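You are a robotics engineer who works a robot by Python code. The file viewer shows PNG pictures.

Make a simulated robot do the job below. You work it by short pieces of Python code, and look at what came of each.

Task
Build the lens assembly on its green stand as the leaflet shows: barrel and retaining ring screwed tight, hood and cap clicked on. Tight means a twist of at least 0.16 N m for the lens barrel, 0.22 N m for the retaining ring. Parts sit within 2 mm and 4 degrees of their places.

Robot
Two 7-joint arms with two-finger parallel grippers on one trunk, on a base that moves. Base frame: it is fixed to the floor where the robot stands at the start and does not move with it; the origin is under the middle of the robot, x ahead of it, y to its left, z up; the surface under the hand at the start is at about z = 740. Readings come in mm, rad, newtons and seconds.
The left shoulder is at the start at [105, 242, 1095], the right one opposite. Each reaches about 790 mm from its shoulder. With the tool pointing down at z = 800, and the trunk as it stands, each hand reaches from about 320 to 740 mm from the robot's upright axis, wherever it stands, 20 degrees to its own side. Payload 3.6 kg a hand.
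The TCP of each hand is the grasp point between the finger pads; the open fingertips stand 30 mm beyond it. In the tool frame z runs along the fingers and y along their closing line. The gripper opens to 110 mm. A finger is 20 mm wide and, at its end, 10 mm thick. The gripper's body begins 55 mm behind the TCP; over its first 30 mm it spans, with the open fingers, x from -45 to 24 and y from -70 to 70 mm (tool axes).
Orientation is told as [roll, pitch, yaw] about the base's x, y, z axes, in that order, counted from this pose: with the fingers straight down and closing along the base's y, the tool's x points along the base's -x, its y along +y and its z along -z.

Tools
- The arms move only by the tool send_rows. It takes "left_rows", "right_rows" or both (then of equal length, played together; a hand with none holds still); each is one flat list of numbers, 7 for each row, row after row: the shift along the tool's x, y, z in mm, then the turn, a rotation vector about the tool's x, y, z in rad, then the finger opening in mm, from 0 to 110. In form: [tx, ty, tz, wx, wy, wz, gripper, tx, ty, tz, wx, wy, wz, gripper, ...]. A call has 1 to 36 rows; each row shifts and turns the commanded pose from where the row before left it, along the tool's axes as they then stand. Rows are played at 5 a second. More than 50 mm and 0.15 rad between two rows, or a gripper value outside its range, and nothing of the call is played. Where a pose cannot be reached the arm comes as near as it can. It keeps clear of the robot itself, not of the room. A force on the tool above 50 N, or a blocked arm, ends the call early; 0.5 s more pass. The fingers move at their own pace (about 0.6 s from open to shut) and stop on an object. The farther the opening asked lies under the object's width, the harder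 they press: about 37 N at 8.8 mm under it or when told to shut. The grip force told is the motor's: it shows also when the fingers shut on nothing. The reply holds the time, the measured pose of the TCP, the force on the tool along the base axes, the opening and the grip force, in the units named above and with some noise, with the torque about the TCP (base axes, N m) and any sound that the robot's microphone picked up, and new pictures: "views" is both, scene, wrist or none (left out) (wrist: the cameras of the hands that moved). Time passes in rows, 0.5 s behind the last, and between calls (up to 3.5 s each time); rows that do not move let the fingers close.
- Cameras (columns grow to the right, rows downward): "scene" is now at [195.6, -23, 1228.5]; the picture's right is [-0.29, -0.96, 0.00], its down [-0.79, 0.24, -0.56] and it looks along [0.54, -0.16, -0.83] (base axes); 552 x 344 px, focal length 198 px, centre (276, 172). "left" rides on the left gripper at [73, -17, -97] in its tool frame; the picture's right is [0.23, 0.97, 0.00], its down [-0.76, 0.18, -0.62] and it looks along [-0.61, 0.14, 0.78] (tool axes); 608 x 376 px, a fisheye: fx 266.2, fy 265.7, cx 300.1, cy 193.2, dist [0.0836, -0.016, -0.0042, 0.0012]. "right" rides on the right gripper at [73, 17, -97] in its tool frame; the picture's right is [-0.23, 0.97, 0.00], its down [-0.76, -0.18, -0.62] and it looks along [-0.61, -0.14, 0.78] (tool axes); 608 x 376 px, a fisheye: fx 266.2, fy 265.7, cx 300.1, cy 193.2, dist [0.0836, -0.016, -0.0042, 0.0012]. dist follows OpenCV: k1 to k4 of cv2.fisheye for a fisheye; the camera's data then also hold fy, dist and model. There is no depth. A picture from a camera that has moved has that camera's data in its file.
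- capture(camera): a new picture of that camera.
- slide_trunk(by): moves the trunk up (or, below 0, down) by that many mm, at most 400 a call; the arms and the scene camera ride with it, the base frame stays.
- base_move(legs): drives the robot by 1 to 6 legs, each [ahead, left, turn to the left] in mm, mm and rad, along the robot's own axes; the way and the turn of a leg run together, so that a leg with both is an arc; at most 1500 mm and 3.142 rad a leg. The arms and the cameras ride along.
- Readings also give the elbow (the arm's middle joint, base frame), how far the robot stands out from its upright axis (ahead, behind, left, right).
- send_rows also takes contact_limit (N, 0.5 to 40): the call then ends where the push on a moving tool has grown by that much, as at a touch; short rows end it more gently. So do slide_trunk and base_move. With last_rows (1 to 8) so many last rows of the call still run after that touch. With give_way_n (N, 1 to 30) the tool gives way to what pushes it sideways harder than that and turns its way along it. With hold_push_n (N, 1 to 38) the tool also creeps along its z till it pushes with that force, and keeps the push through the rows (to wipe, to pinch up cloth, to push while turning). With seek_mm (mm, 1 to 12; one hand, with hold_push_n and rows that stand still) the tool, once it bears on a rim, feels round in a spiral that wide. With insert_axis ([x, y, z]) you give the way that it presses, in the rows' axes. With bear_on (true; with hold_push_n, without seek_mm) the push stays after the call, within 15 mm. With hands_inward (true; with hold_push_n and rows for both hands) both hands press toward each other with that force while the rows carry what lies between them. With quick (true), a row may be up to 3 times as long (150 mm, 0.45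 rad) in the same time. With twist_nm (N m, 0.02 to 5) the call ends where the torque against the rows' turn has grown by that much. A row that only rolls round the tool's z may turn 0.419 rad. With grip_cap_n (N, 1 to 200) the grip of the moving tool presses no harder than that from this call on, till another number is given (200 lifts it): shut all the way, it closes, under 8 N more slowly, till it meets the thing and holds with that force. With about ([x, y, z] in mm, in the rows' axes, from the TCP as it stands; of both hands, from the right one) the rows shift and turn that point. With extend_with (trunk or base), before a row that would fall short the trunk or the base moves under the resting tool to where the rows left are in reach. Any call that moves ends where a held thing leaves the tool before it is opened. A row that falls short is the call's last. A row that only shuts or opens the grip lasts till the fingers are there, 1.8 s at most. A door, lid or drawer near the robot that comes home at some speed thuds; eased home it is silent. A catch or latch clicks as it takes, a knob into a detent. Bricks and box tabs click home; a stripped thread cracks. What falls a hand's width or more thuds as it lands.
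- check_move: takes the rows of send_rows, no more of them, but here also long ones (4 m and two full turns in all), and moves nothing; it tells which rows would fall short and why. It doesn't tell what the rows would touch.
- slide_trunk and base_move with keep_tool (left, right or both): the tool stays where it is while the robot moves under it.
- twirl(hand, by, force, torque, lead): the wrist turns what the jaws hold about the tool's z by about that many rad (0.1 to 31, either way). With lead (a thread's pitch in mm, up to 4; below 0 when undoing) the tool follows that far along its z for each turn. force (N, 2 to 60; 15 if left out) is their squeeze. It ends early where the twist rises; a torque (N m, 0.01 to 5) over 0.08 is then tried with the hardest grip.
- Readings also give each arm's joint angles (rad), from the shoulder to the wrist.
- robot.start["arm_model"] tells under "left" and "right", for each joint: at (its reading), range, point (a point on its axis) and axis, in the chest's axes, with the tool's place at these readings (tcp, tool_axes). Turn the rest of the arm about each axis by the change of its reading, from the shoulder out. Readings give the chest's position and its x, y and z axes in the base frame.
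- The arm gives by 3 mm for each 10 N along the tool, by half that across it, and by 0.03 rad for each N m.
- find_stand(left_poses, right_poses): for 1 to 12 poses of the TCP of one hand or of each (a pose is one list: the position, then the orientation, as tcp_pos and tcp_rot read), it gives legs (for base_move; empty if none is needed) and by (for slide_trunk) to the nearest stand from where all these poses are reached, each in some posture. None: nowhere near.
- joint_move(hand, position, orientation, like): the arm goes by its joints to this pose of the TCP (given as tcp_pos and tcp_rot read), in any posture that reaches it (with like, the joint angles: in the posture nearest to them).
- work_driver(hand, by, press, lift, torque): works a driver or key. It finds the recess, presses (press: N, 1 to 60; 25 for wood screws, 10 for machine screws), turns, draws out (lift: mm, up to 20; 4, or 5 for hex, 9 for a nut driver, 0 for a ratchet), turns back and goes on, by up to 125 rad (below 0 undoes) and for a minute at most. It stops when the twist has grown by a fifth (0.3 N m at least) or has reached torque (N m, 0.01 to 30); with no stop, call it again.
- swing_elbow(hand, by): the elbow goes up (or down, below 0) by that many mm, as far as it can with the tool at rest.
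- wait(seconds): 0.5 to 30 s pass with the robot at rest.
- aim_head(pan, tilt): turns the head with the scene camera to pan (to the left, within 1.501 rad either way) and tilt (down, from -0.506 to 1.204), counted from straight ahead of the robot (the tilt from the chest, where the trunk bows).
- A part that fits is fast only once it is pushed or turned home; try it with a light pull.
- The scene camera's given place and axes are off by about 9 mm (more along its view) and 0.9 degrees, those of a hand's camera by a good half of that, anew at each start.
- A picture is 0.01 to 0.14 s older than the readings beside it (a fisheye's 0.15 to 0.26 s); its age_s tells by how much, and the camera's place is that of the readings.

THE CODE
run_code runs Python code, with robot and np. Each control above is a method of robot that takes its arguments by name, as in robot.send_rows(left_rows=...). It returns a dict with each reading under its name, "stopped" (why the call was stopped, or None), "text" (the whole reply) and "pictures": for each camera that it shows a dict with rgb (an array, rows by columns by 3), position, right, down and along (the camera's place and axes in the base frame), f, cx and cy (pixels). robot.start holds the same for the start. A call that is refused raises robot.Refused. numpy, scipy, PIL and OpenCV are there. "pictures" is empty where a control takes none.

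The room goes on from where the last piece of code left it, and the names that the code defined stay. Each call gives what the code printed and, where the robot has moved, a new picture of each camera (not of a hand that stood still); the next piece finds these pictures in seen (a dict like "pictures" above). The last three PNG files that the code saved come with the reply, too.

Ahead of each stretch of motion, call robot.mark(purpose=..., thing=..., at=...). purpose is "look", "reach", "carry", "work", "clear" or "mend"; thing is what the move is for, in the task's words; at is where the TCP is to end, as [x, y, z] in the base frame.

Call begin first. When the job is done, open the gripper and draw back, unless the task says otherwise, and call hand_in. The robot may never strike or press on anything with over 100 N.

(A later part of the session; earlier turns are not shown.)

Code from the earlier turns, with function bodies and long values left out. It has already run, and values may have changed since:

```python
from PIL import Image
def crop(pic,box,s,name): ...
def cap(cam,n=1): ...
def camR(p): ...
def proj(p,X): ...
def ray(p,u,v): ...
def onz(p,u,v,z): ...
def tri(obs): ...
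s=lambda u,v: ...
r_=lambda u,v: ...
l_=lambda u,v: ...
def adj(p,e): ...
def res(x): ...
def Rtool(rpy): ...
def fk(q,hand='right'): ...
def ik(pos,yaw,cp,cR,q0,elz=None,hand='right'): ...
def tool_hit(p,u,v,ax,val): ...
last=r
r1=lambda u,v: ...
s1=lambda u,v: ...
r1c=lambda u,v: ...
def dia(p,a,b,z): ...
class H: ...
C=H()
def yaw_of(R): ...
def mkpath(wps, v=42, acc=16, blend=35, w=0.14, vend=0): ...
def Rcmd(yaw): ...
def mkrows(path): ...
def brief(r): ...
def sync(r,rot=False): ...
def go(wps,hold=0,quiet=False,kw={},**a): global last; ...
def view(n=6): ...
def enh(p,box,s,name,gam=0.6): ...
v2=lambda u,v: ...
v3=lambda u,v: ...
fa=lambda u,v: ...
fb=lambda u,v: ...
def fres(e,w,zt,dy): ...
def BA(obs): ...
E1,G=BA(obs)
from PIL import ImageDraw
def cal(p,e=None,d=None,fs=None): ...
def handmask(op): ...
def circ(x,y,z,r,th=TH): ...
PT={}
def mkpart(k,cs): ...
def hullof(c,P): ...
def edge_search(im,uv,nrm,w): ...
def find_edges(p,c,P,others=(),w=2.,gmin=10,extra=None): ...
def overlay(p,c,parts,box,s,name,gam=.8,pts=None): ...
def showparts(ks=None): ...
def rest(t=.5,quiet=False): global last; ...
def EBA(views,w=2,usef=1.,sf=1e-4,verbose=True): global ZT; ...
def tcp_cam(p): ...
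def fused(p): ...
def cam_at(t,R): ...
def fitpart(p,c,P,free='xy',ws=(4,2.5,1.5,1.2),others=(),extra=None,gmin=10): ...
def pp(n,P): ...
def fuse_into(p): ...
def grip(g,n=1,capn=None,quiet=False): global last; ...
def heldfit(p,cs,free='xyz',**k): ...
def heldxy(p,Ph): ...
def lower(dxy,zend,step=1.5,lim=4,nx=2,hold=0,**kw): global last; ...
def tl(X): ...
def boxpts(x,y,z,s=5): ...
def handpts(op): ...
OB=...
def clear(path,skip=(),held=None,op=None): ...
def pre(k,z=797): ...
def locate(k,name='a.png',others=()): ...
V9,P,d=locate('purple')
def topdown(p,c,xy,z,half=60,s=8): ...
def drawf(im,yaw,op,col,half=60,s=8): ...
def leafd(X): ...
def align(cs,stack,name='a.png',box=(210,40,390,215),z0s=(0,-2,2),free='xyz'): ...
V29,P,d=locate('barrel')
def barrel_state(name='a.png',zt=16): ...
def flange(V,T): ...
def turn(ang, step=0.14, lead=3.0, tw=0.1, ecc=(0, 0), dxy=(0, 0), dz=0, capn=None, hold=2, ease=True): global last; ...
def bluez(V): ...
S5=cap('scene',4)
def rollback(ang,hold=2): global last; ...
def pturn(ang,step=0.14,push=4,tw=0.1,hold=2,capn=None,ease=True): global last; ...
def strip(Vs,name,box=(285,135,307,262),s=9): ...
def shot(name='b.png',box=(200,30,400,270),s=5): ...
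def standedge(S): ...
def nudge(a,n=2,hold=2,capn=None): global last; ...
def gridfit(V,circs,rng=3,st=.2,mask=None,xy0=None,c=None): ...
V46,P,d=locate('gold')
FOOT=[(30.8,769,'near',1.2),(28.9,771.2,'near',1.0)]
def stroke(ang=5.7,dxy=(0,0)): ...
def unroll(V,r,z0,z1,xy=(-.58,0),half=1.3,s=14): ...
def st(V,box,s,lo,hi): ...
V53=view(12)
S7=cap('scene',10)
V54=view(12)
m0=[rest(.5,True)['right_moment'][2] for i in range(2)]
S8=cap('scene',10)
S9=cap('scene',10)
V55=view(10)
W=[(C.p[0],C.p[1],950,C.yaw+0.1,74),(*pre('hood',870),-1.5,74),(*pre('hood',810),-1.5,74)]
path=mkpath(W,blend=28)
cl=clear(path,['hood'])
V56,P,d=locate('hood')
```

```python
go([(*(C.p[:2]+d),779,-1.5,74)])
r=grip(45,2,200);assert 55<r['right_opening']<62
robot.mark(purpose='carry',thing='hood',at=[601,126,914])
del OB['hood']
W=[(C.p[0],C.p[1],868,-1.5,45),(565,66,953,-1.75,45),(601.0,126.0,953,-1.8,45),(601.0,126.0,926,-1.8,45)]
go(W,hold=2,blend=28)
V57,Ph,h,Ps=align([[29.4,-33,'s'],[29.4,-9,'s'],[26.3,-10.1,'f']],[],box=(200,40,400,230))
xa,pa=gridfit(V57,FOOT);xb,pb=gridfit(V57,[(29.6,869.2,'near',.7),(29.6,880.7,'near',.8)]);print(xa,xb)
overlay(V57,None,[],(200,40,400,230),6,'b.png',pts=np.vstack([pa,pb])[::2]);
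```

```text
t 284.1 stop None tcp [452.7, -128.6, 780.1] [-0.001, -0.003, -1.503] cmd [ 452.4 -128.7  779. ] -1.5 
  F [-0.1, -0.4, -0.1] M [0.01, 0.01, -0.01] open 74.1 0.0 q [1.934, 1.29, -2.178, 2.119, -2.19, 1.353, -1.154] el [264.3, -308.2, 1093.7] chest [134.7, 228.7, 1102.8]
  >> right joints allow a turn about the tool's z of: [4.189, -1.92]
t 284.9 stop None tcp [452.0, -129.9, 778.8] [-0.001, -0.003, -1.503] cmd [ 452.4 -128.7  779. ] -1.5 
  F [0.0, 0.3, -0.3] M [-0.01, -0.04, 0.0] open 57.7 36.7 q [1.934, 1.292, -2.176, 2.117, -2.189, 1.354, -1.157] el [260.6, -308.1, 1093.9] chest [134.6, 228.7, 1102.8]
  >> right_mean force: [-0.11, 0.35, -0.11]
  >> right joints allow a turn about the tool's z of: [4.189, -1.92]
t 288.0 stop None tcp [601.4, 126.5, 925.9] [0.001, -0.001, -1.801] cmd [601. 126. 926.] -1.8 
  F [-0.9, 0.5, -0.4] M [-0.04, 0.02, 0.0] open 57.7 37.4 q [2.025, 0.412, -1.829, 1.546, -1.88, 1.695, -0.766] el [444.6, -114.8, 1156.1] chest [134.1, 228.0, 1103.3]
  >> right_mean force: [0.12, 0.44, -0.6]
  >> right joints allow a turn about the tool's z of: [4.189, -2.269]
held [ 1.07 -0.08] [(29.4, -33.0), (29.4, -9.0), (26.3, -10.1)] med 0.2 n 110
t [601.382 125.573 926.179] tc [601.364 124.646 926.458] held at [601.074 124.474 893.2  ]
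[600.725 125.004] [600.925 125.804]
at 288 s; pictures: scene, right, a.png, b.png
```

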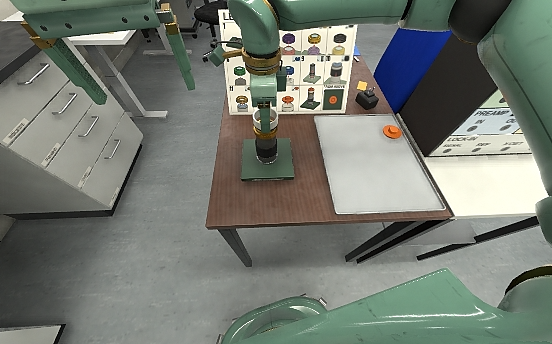

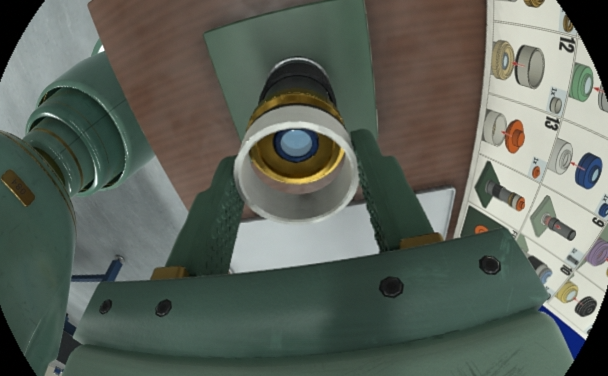

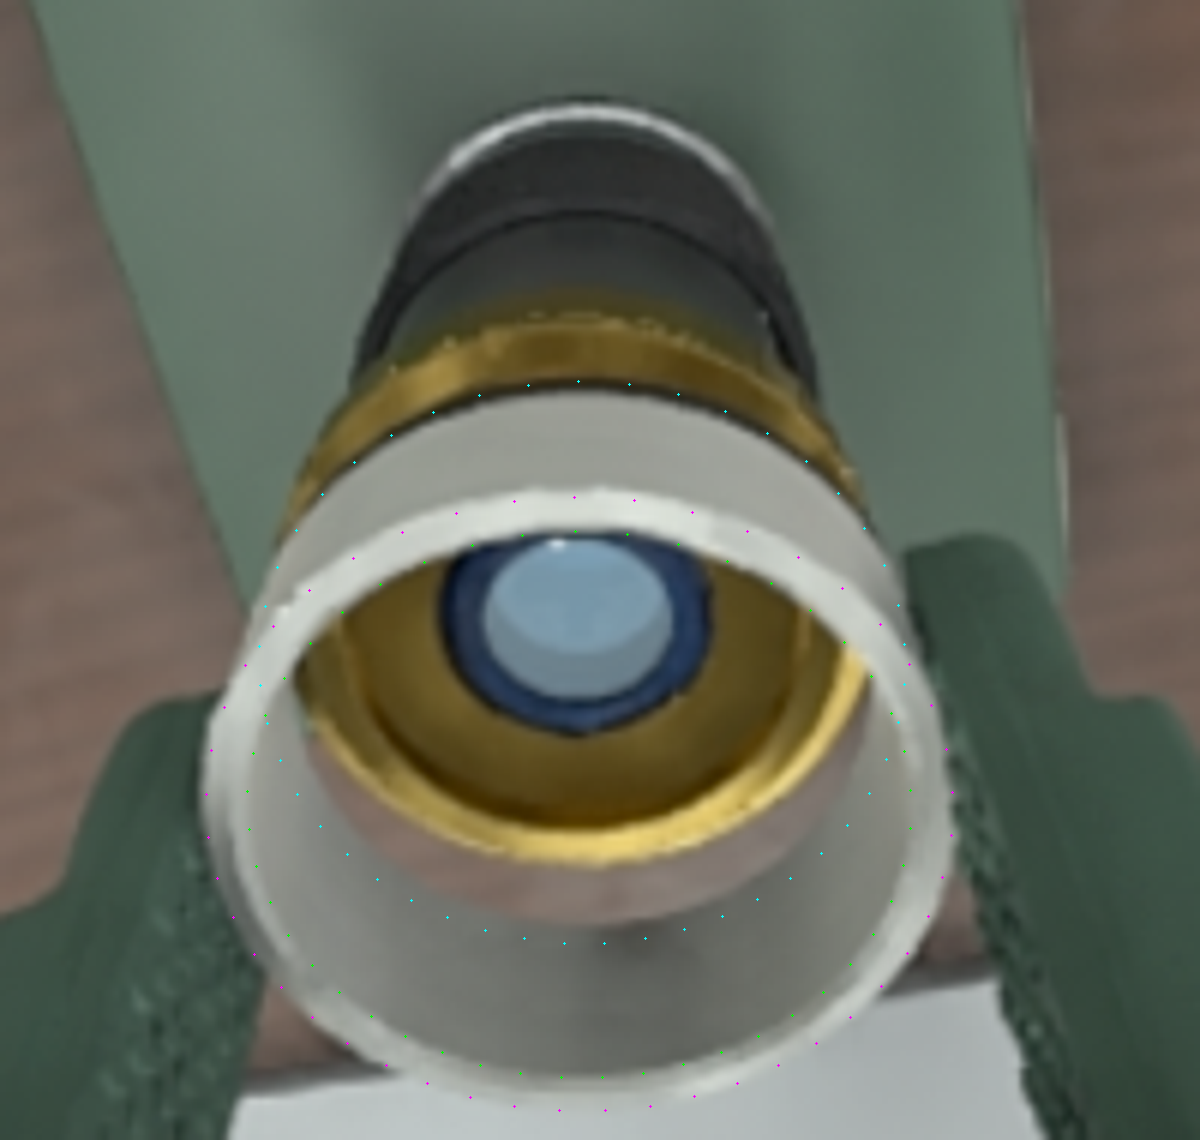

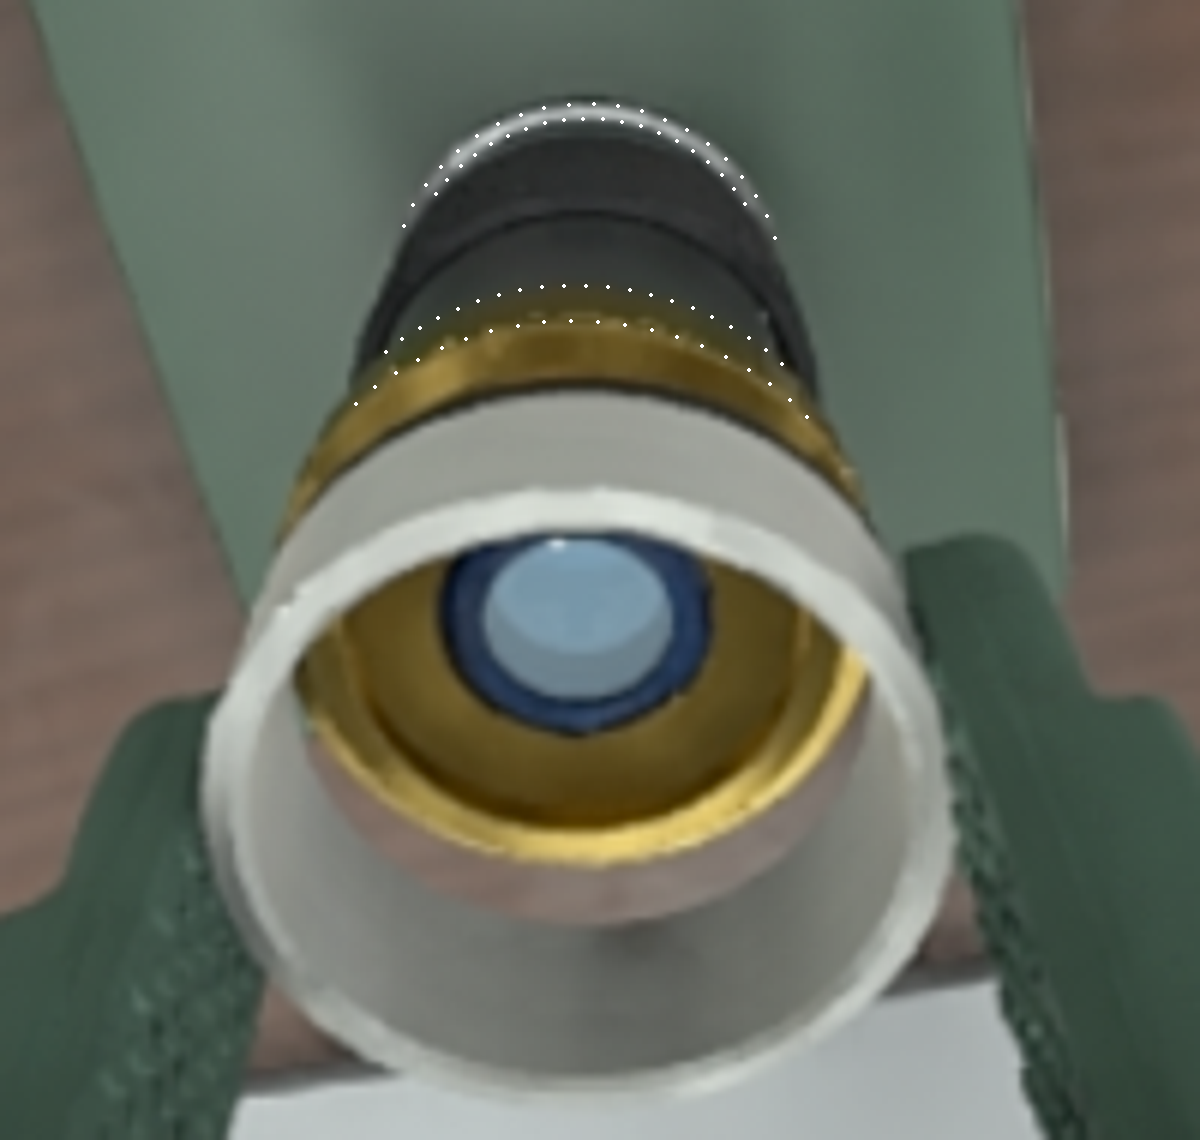

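```python
xb2,_=gridfit(V57,[(29.6,880.7,'near',.8),(29.6,880.7,'far',.9)]);print(xb2)
r=lower([-0.2,0.8],910,step=1.4,lim=4,hold=2,nx=1)
rest()
V58,Ph,h,Ps=align(Ph['c'],[],box=(200,40,400,230))
print(gridfit(V58,FOOT)[0],gridfit(V58,[(29.6,869.2,'near',.7)])[0])
```

```text
[600.925 125.804]
t 290.8 stop stopped in row 12 (right hand): the force on the tool changed by as much as was asked; the commanded pose now lies on the row's line, as far along as the tool got tcp [600.8, 127.3, 913.2] [0.0, -0.003, -1.801] cmd [600.8 126.8 913.2] -1.8 
  F [-1.8, 0.1, -1.1] M [0.0, 0.0, -0.02] open 57.7 37.4 q [2.0, 0.408, -1.834, 1.546, -1.89, 1.674, -0.752] el [448.3, -110.4, 1148.2] chest [134.0, 228.0, 1103.2]
  >> right joints allow a turn about the tool's z of: [4.189, -2.269]
  >> heard: snap
  >> stopped in row 12 (right hand): the force on the tool changed by as much as was asked; the commanded pose now lies on the row's line, as far along as the tool got
t 291.3 stop None tcp [600.8, 127.3, 913.2] [0.0, -0.003, -1.801] cmd [600.8 126.8 913.2] -1.8 
  F [-2.2, -0.7, -1.7] M [-0.03, -0.01, -0.01] open 57.7 36.6 q [2.0, 0.408, -1.834, 1.546, -1.89, 1.674, -0.752] el [448.3, -110.4, 1148.2] chest [134.0, 228.0, 1103.2]
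  >> right_mean force: [-2.22, 0.05, -1.36]
held [ 0.91 -0.06] [(29.4, -32.8), (29.4, -8.8), (26.3, -9.9)] med 0.19 n 113
t [600.861 127.015 912.609] tc [600.921 126.73  912.018] held at [600.542 126.045 879.785]
[600.925 126.204] [598.125 123.204]
at 291 s; pictures: scene, right, a.png
```

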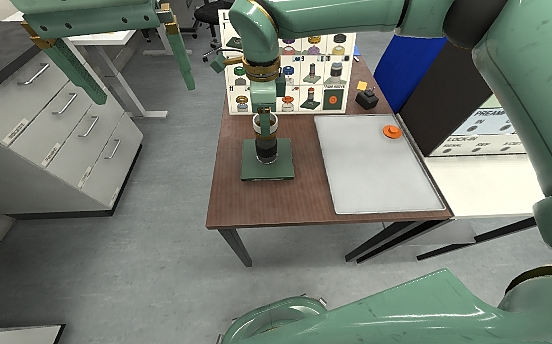

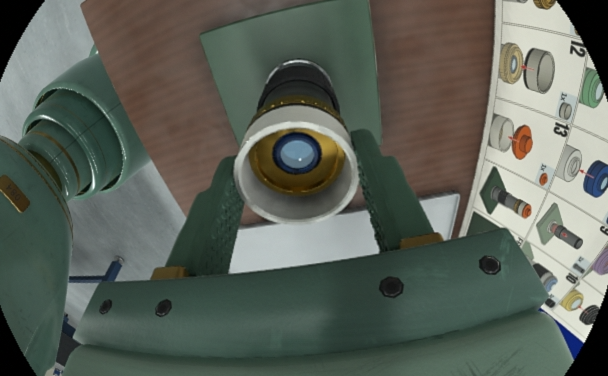

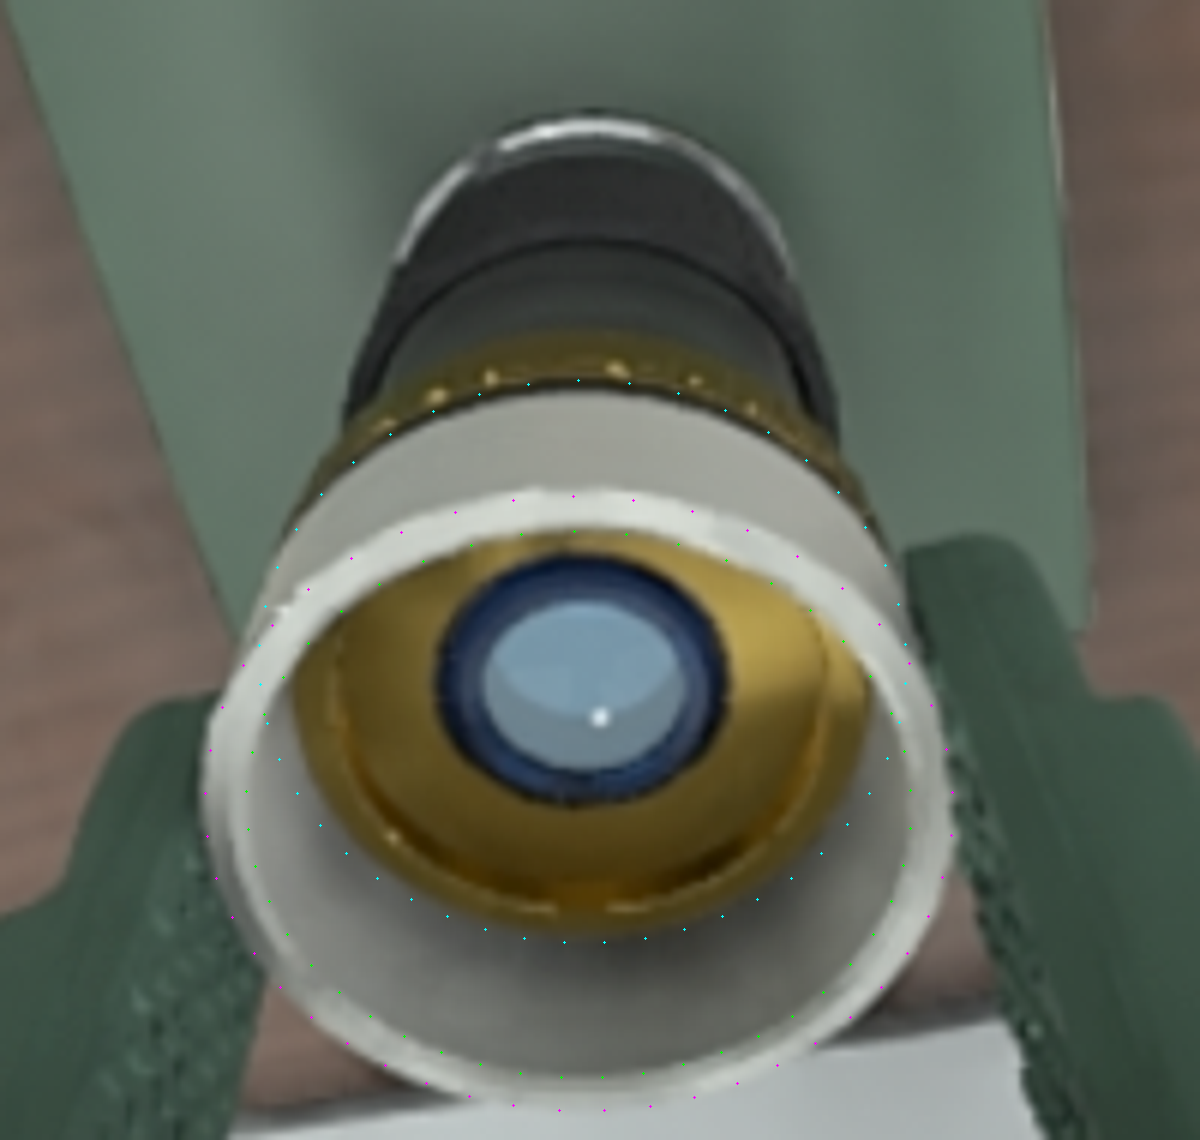

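```python
robot.mark(purpose='work',thing='hood',at=[601,126,913])
z0=C.p[2]
lower([0,0],z0-3.2,step=1.1,lim=None,hold=2)
lower([0,0],z0+0.6,step=1.3,lim=None,hold=3)
```

```text
t 292.4 stop None tcp [600.8, 127.3, 913.2] [0.001, -0.003, -1.801] cmd [600.8 126.8 910. ] -1.8 
  F [0.9, -1.1, 5.6] M [-0.06, 0.08, 0.0] open 57.7 36.8 q [2.0, 0.408, -1.834, 1.546, -1.892, 1.672, -0.75] el [448.3, -110.4, 1148.2] chest [133.8, 227.9, 1103.3]
  >> right_mean force: [0.45, -1.26, 5.86]
  >> right joints allow a turn about the tool's z of: [4.189, -2.269]
t 293.3 stop None tcp [600.8, 127.3, 913.2] [0.001, -0.003, -1.801] cmd [600.8 126.8 913.8] -1.8 
  F [1.6, -0.3, -3.6] M [-0.06, 0.01, -0.01] open 57.7 36.9 q [2.0, 0.408, -1.834, 1.55, -1.892, 1.674, -0.749] el [443.0, -113.5, 1150.8] chest [134.6, 227.9, 1103.2]
  >> right_mean force: [0.75, -0.28, -3.46]
  >> right joints allow a turn about the tool's z of: [4.189, -2.269]
at 293 s; pictures: scene
```

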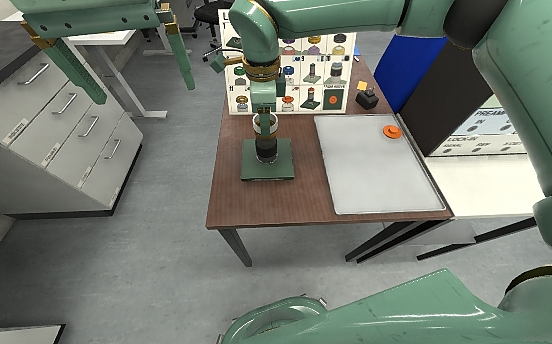

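```python
S10=cap('scene',3);Sa=adj(S10,E1[0]);cp=np.array(last['chest position']);cR=np.array(last['chest axes']).T;q=np.array(last['right_joint angles'])
pts=[cp+cR@a for a in fk(q)[2]];el,wr=pts[3],pts[5]
im=Image.fromarray(S10['rgb']).resize((1380,860),Image.BICUBIC);d=ImageDraw.Draw(im)
Sb=adj(S5,E1[0]);q5=np.array([1.484,0.398,-1.244,1.545,-2.644,2.182,2.967]);pts=[cp+cR@a for a in fk(q5)[2]];el,wr=pts[3],pts[5]
im=Image.fromarray(S5['rgb']).crop((200,0,552,220)).resize((1408,880),Image.BICUBIC);d=ImageDraw.Draw(im)
for f in (0,.25,.5,.75,1):
    X=el+(wr-el)*f;n=np.cross(wr-el,X-Sb['position']);n/=np.linalg.norm(n)
    for k,col in [(0,'red'),(40,'yellow'),(-40,'yellow'),(55,'blue'),(-55,'blue')]:
        u,v=(proj(Sb,X+k*n)[0]-[200,0])*4;d.ellipse([u-3,v-3,u+3,v+3],fill=col)
im.save('a.png')
c46=cam_at(V46['t'],V46['R']);c29=cam_at(V29['t'],V29['R'])
print('corner',onz(c29,109,171,739.5),'side',onz(c46,388,210,739.5),onz(c46,578,181,739.5))
BN=np.array([0.262,0.965]);BC=np.array([477,-349.7])
for elz in (1060,1095,1115,1135):
    qq,e,el=ik(np.r_[592.3,-305,790],-1.83,cp,cR,np.array([1.9,.9,-2.1,1.2,-1.8,1.4,-1.6]),elz);wr=cp+cR@fk(qq)[2][5]
    u=(wr-el)[:2]/np.linalg.norm((wr-el)[:2]);print(qq.round(2),el.round(),'axis to corner',round(float(u[0]*(el-np.r_[BC,0])[1]-u[1]*(el-np.r_[BC,0])[0])),'wrist to side',round((wr[:2]-BC)@BN))
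PO={'xy':PT['orange']['xy'],'c':[[29.5,750.4,'s'],[29.5,754.9,'s'],[13.5,755,'near'],[13.5,766,'f']]}
for V,cc in ((V46,c46),(V9,cal(V9))): Q=fitpart(V,cc,PO,'xyrh',gmin=4,ws=(2.5,2,1.2));pp('cap',Q)
overlay(V46,c46,[PO],(485,70,580,175),10,'b.png');overlay(V9,cal(V9),[PO],(385,130,480,220),10,'c.png');
```

```text
corner [ 475.044 -352.122  739.5  ] side [ 476.856 -349.049  739.5  ] [ 679.812 -399.736  739.5  ]
[ 1.59  1.1  -1.65  1.11 -1.99  1.53 -1.75] [ 315. -279. 1060.] axis to corner 55 wrist to side 73
[ 1.87  1.05 -2.14  1.11 -1.67  1.34 -1.7 ] [ 329. -273. 1095.] axis to corner 58 wrist to side 73
[ 2.01  0.99 -2.41  1.11 -1.46  1.22 -1.7 ] [ 339. -265. 1115.] axis to corner 62 wrist to side 73
[ 2.11  0.91 -2.67  1.11 -1.21  1.11 -1.74] [ 353. -252. 1135.] axis to corner 69 wrist to side 73
cap [ 593.14 -304.75] [(29.9, 753.7), (30.0, 753.8), (14.0, 753.8), (13.4, 765.6)] med 0.09 n 212
cap [ 592.53 -305.22] [(30.1, 754.3), (30.1, 754.0), (14.1, 754.2), (14.3, 764.4)] med 0.1 n 101
at 293 s; pictures: a.png, b.png, c.png
```

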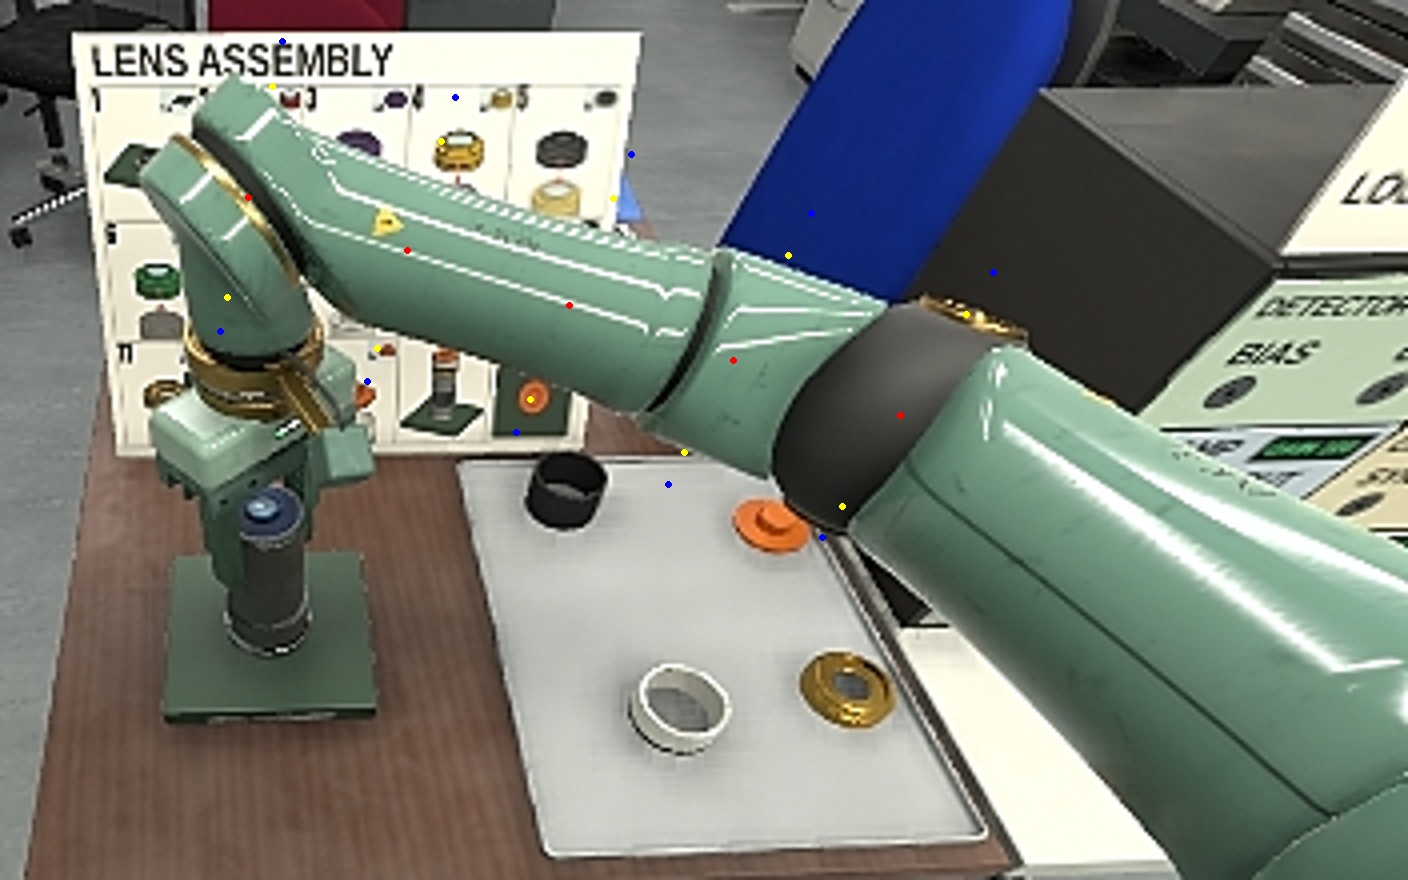

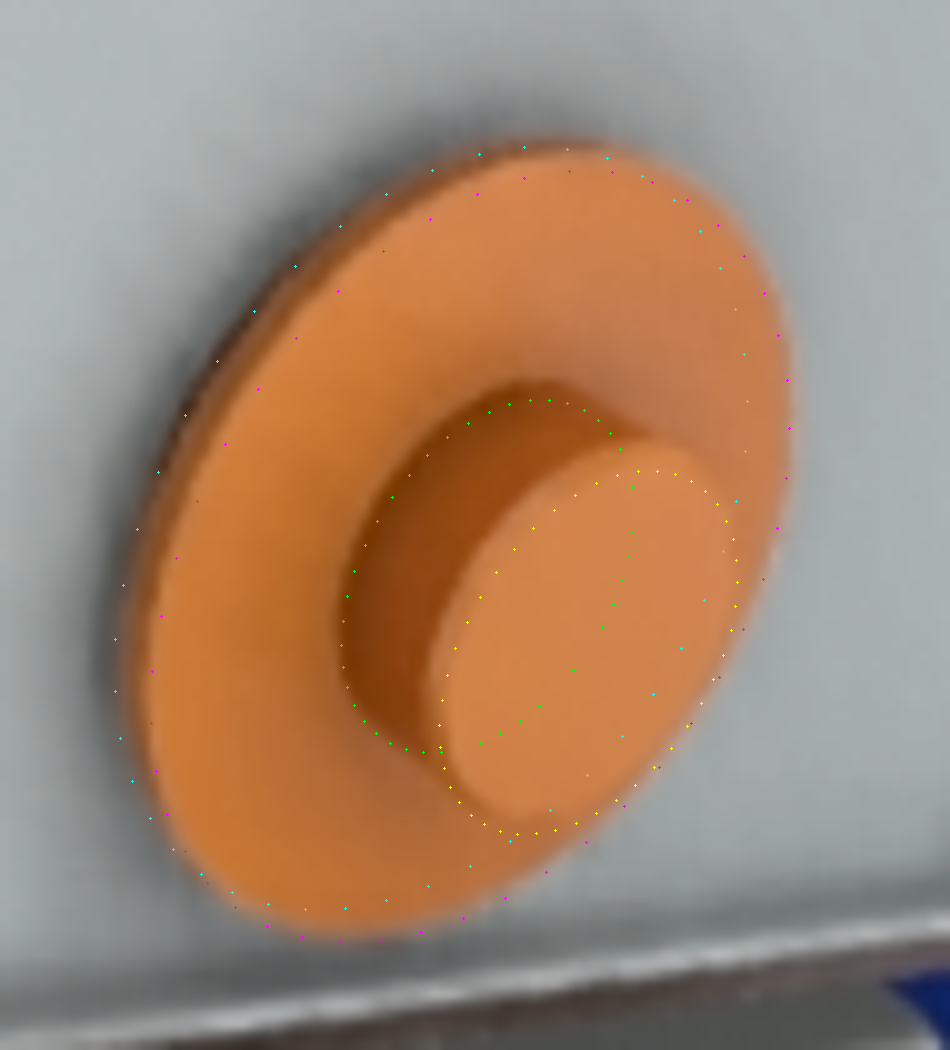

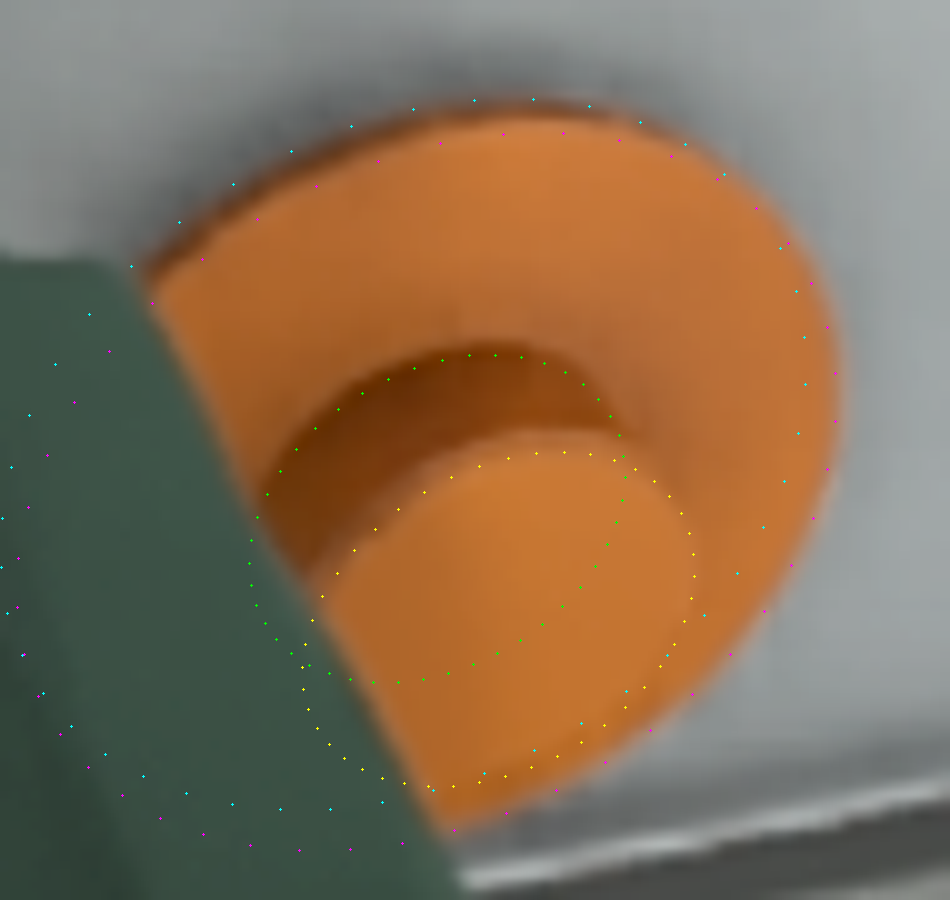

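```python
PT['orange']={'xy':np.array([592.8,-305.]),'c':[[30,751.6,'n'],[30,753.9,'f'],[14,754,'near']]}
robot.mark(purpose='clear',thing='hood',at=[601,126,965])
grip(74,1,quiet=True);print(last['right_opening'],last['right_tcp_pos']);C.p[2]=last['right_tcp_pos'][2]
OB['stack']=(PT['mount']['xy'],30,905)
robot.mark(purpose='reach',thing='cap',at=[593,-305,783])
W=[(C.p[0],C.p[1],968,-1.8,74),(601,20,940,-1.8,70),(599,-278,815,-1.83,46)]
path=mkpath(W,blend=28);cl=clear(path);print(cl);assert min(cl.values(),default=99)>3
go(W,hold=2,blend=28)
V59,P,d=locate('orange')
crop(cap('scene',2),(330,0,552,200),5,'b.png')
```

```text
73.5 [602.2, 126.6, 915.0]
{'orange': 17.0, 'stack': 6.5}
t 297.7 stop None tcp [598.4, -277.3, 818.2] [-0.002, -0.002, -1.829] cmd [ 599. -278.  815.] -1.83 
  F [-1.3, -0.1, -0.3] M [-0.03, -0.02, -0.03] open 46.7 0.1 q [1.862, 1.075, -1.988, 1.21, -1.836, 1.473, -1.639] el [325.0, -277.8, 1097.8] chest [134.1, 227.9, 1103.3]
  >> right_mean force: [0.74, -0.06, -0.03]
  >> right joints allow a turn about the tool's z of: [4.712, -1.396]
t [ 598.633 -277.199  817.153] tc [ 598.866 -277.097  816.106]
xy [ 591.17 -304.71] [(30.0, 751.6), (30.0, 753.9), (14.0, 754.0)] med 0.16 n 95
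xyz [ 591.24 -304.61] [(30.0, 751.8), (30.0, 754.1), (14.0, 754.2)] med 0.15 n 96
offset [ -7.392 -27.414] floor below tcp 65.36272027617974
at 298 s; pictures: scene, right, a.png, b.png
```

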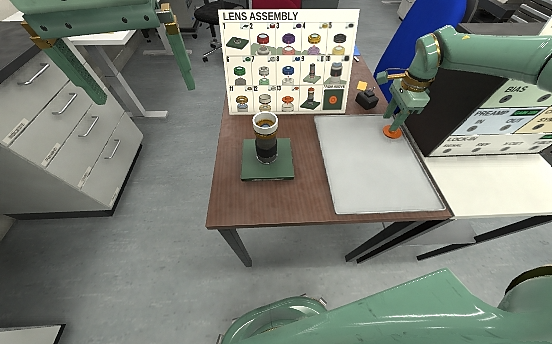

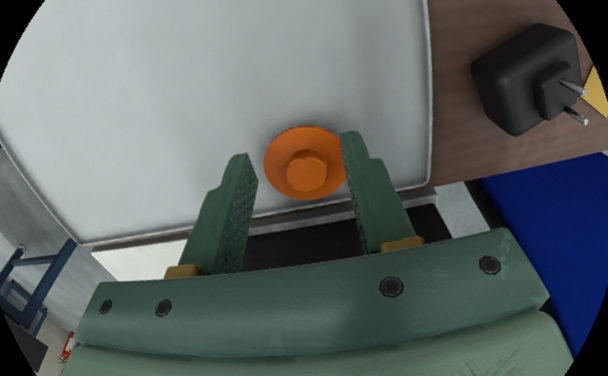

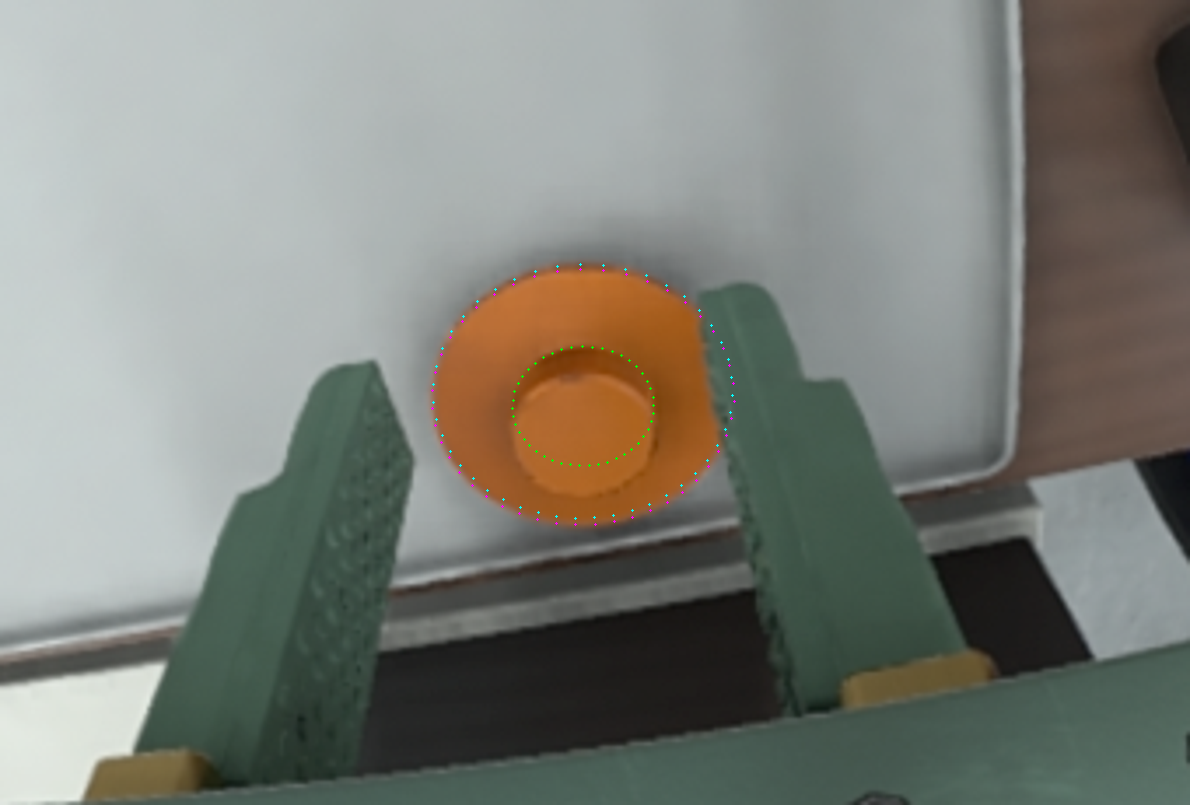

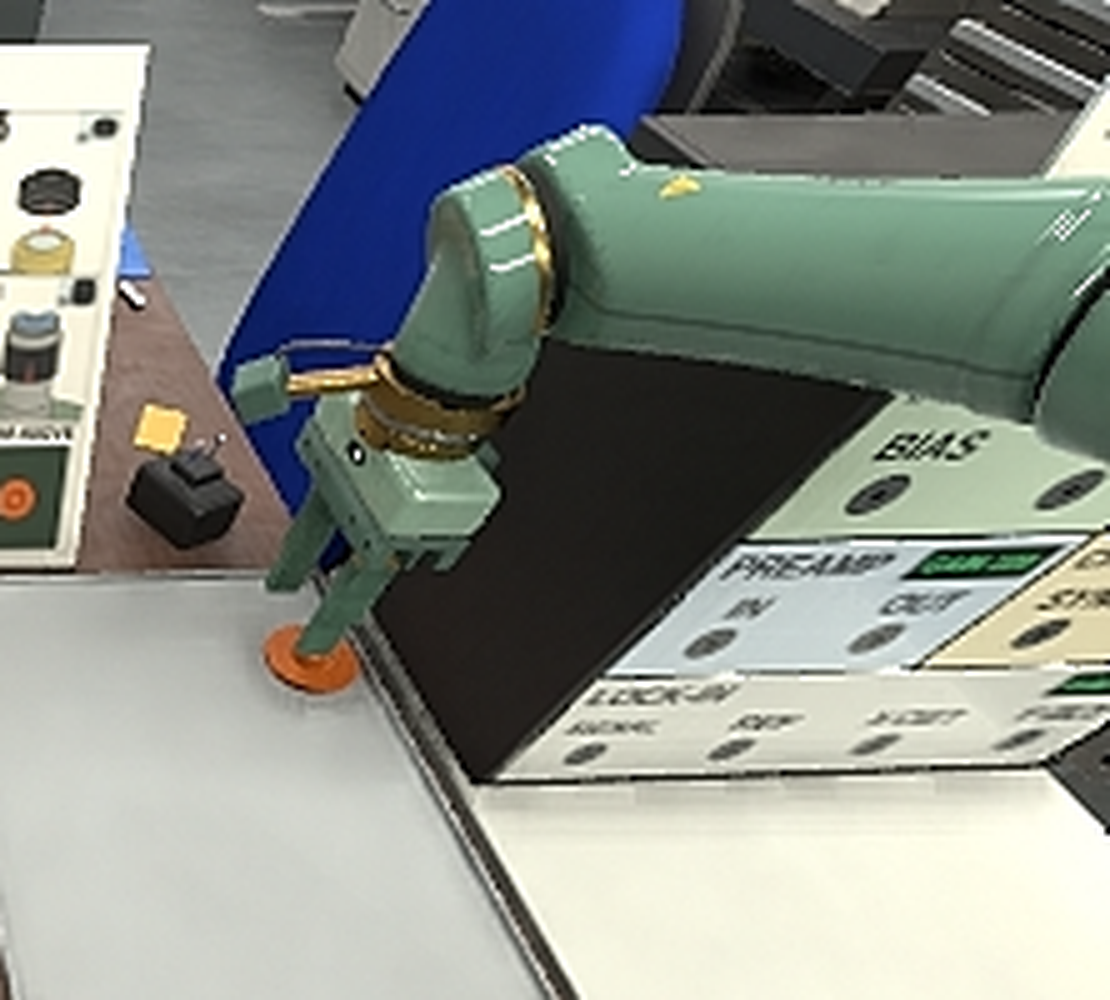

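```python
tg=C.p[:2]+d
r=go([(*tg,802,-1.83,46),(*tg,783.5,-1.83,46)],v=5,acc=5,blend=8,hold=2,kw={'contact_limit':3})
V60,P,d=locate('orange')
```

```text
t 300.4 stop None tcp [591.7, -305.7, 783.2] [-0.002, -0.003, -1.831] cmd [ 591.6 -305.4  783.5] -1.83 
  F [0.1, -0.5, -0.2] M [0.01, -0.03, 0.03] open 46.7 0.1 q [1.765, 1.072, -1.97, 1.103, -1.78, 1.393, -1.712] el [322.9, -276.3, 1081.3] chest [134.1, 227.8, 1103.2]
  >> right_mean force: [-0.18, 0.04, -0.48]
  >> right joints allow a turn about the tool's z of: [4.712, -1.222]
t [ 591.696 -305.974  784.053] tc [ 591.692 -306.248  784.905]
xy [ 592.03 -305.78] [(30.0, 751.6), (30.0, 753.9), (14.0, 754.0)] med 0.17 n 70
xyz [ 592.12 -305.63] [(30.0, 751.9), (30.0, 754.2), (14.0, 754.3)] med 0.13 n 75
offset [0.428 0.345] floor below tcp 32.12572255640225
at 300 s; pictures: scene, right, a.png
```

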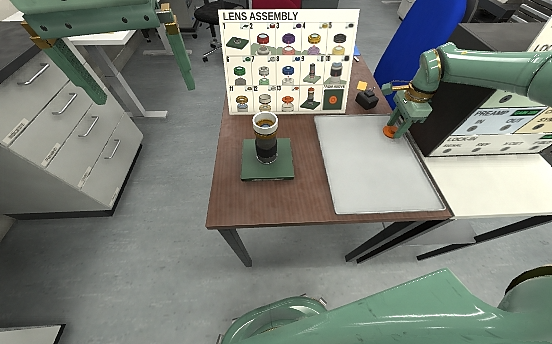

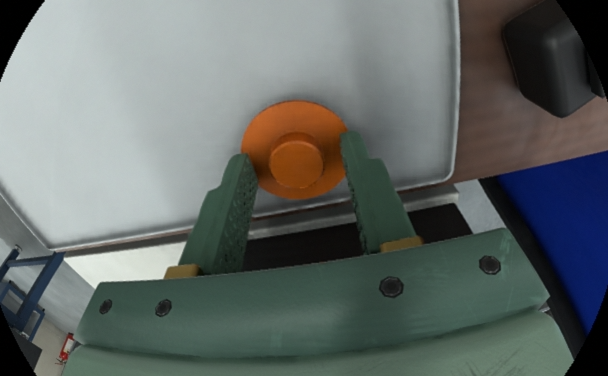

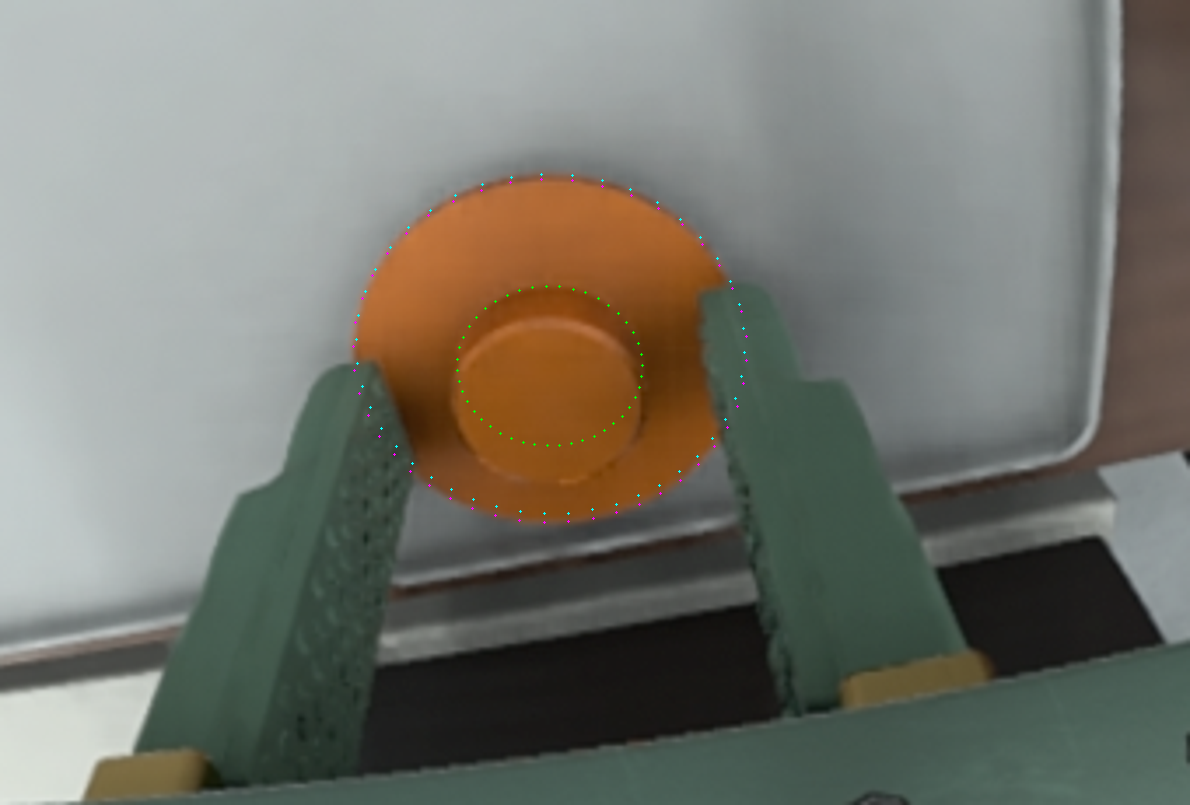

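```python
r=grip(15,2,200);assert 23<r['right_opening']<30
robot.mark(purpose='carry',thing='cap',at=[601,126,936])
del OB['orange']
W=[(C.p[0]+1,C.p[1]+4,825,-1.83,15),(601,55,975,-1.8,15),(601.0,126.3,975,-1.8,15),(601.0,126.3,948,-1.8,15)]
go(W,hold=2,blend=28)
V61,Ph,h,Ps=align([[30,-32.2,'n'],[30,-29.9,'f'],[14,-29.8,'near']],[],box=(200,40,400,230))
xa,pa=gridfit(V61,FOOT);xb,pb=gridfit(V61,[(29.7,903.8,'near',.8)]);xc,pc=gridfit(V61,[(29.7,883,'near',.7)]);print(xa,xb,xc)
print('ref',gridfit(V58,[(29.7,903.8,'near',.8)])[0],gridfit(V58,[(29.7,883,'near',.7)])[0],gridfit(V58,[(29.7,903.8,'near',1.2),(29.7,903.8,'far',1.2),(26.3,903.5,'near',1.2),(26.3,903.5,'far',1.2)])[0])
overlay(V61,None,[],(200,40,400,230),6,'b.png',pts=np.vstack([pa,pb,pc])[::2]);
```

```text
t 301.2 stop None tcp [592.2, -305.9, 783.5] [-0.003, -0.003, -1.831] cmd [ 591.6 -305.4  783.5] -1.83 
  F [-0.1, -0.2, 1.0] M [-0.01, 0.01, -0.03] open 26.6 37.4 q [1.765, 1.07, -1.97, 1.098, -1.78, 1.395, -1.714] el [322.5, -273.3, 1079.6] chest [134.2, 227.8, 1103.2]
  >> right_mean force: [0.23, -0.13, 0.21]
  >> right joints allow a turn about the tool's z of: [4.712, -1.222]
t 304.9 stop None tcp [600.9, 126.3, 948.7] [0.0, -0.001, -1.802] cmd [601.  126.3 948. ] -1.8 
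  F [0.4, 0.8, 0.1] M [0.0, 0.0, 0.0] open 26.6 37.2 q [2.061, 0.412, -1.815, 1.543, -1.864, 1.735, -0.789] el [439.0, -113.2, 1164.9] chest [133.9, 228.0, 1103.8]
  >> right_mean force: [0.05, 0.24, -0.51]
  >> right joints allow a turn about the tool's z of: [4.189, -2.094]
held [-0.72 -0.05] [(30.0, -32.4), (30.0, -30.1), (14.0, -30.0)] med 0.18 n 74
t [600.69  126.244 947.746] tc [600.48  126.188 946.791] held at [600.809 126.944 915.297]
[601.125 125.804] [600.925 125.004] [600.925 125.404]
ref [599.525 123.204] [600.525 125.804] [600.725 126.404]
at 305 s; pictures: scene, right, a.png, b.png
```

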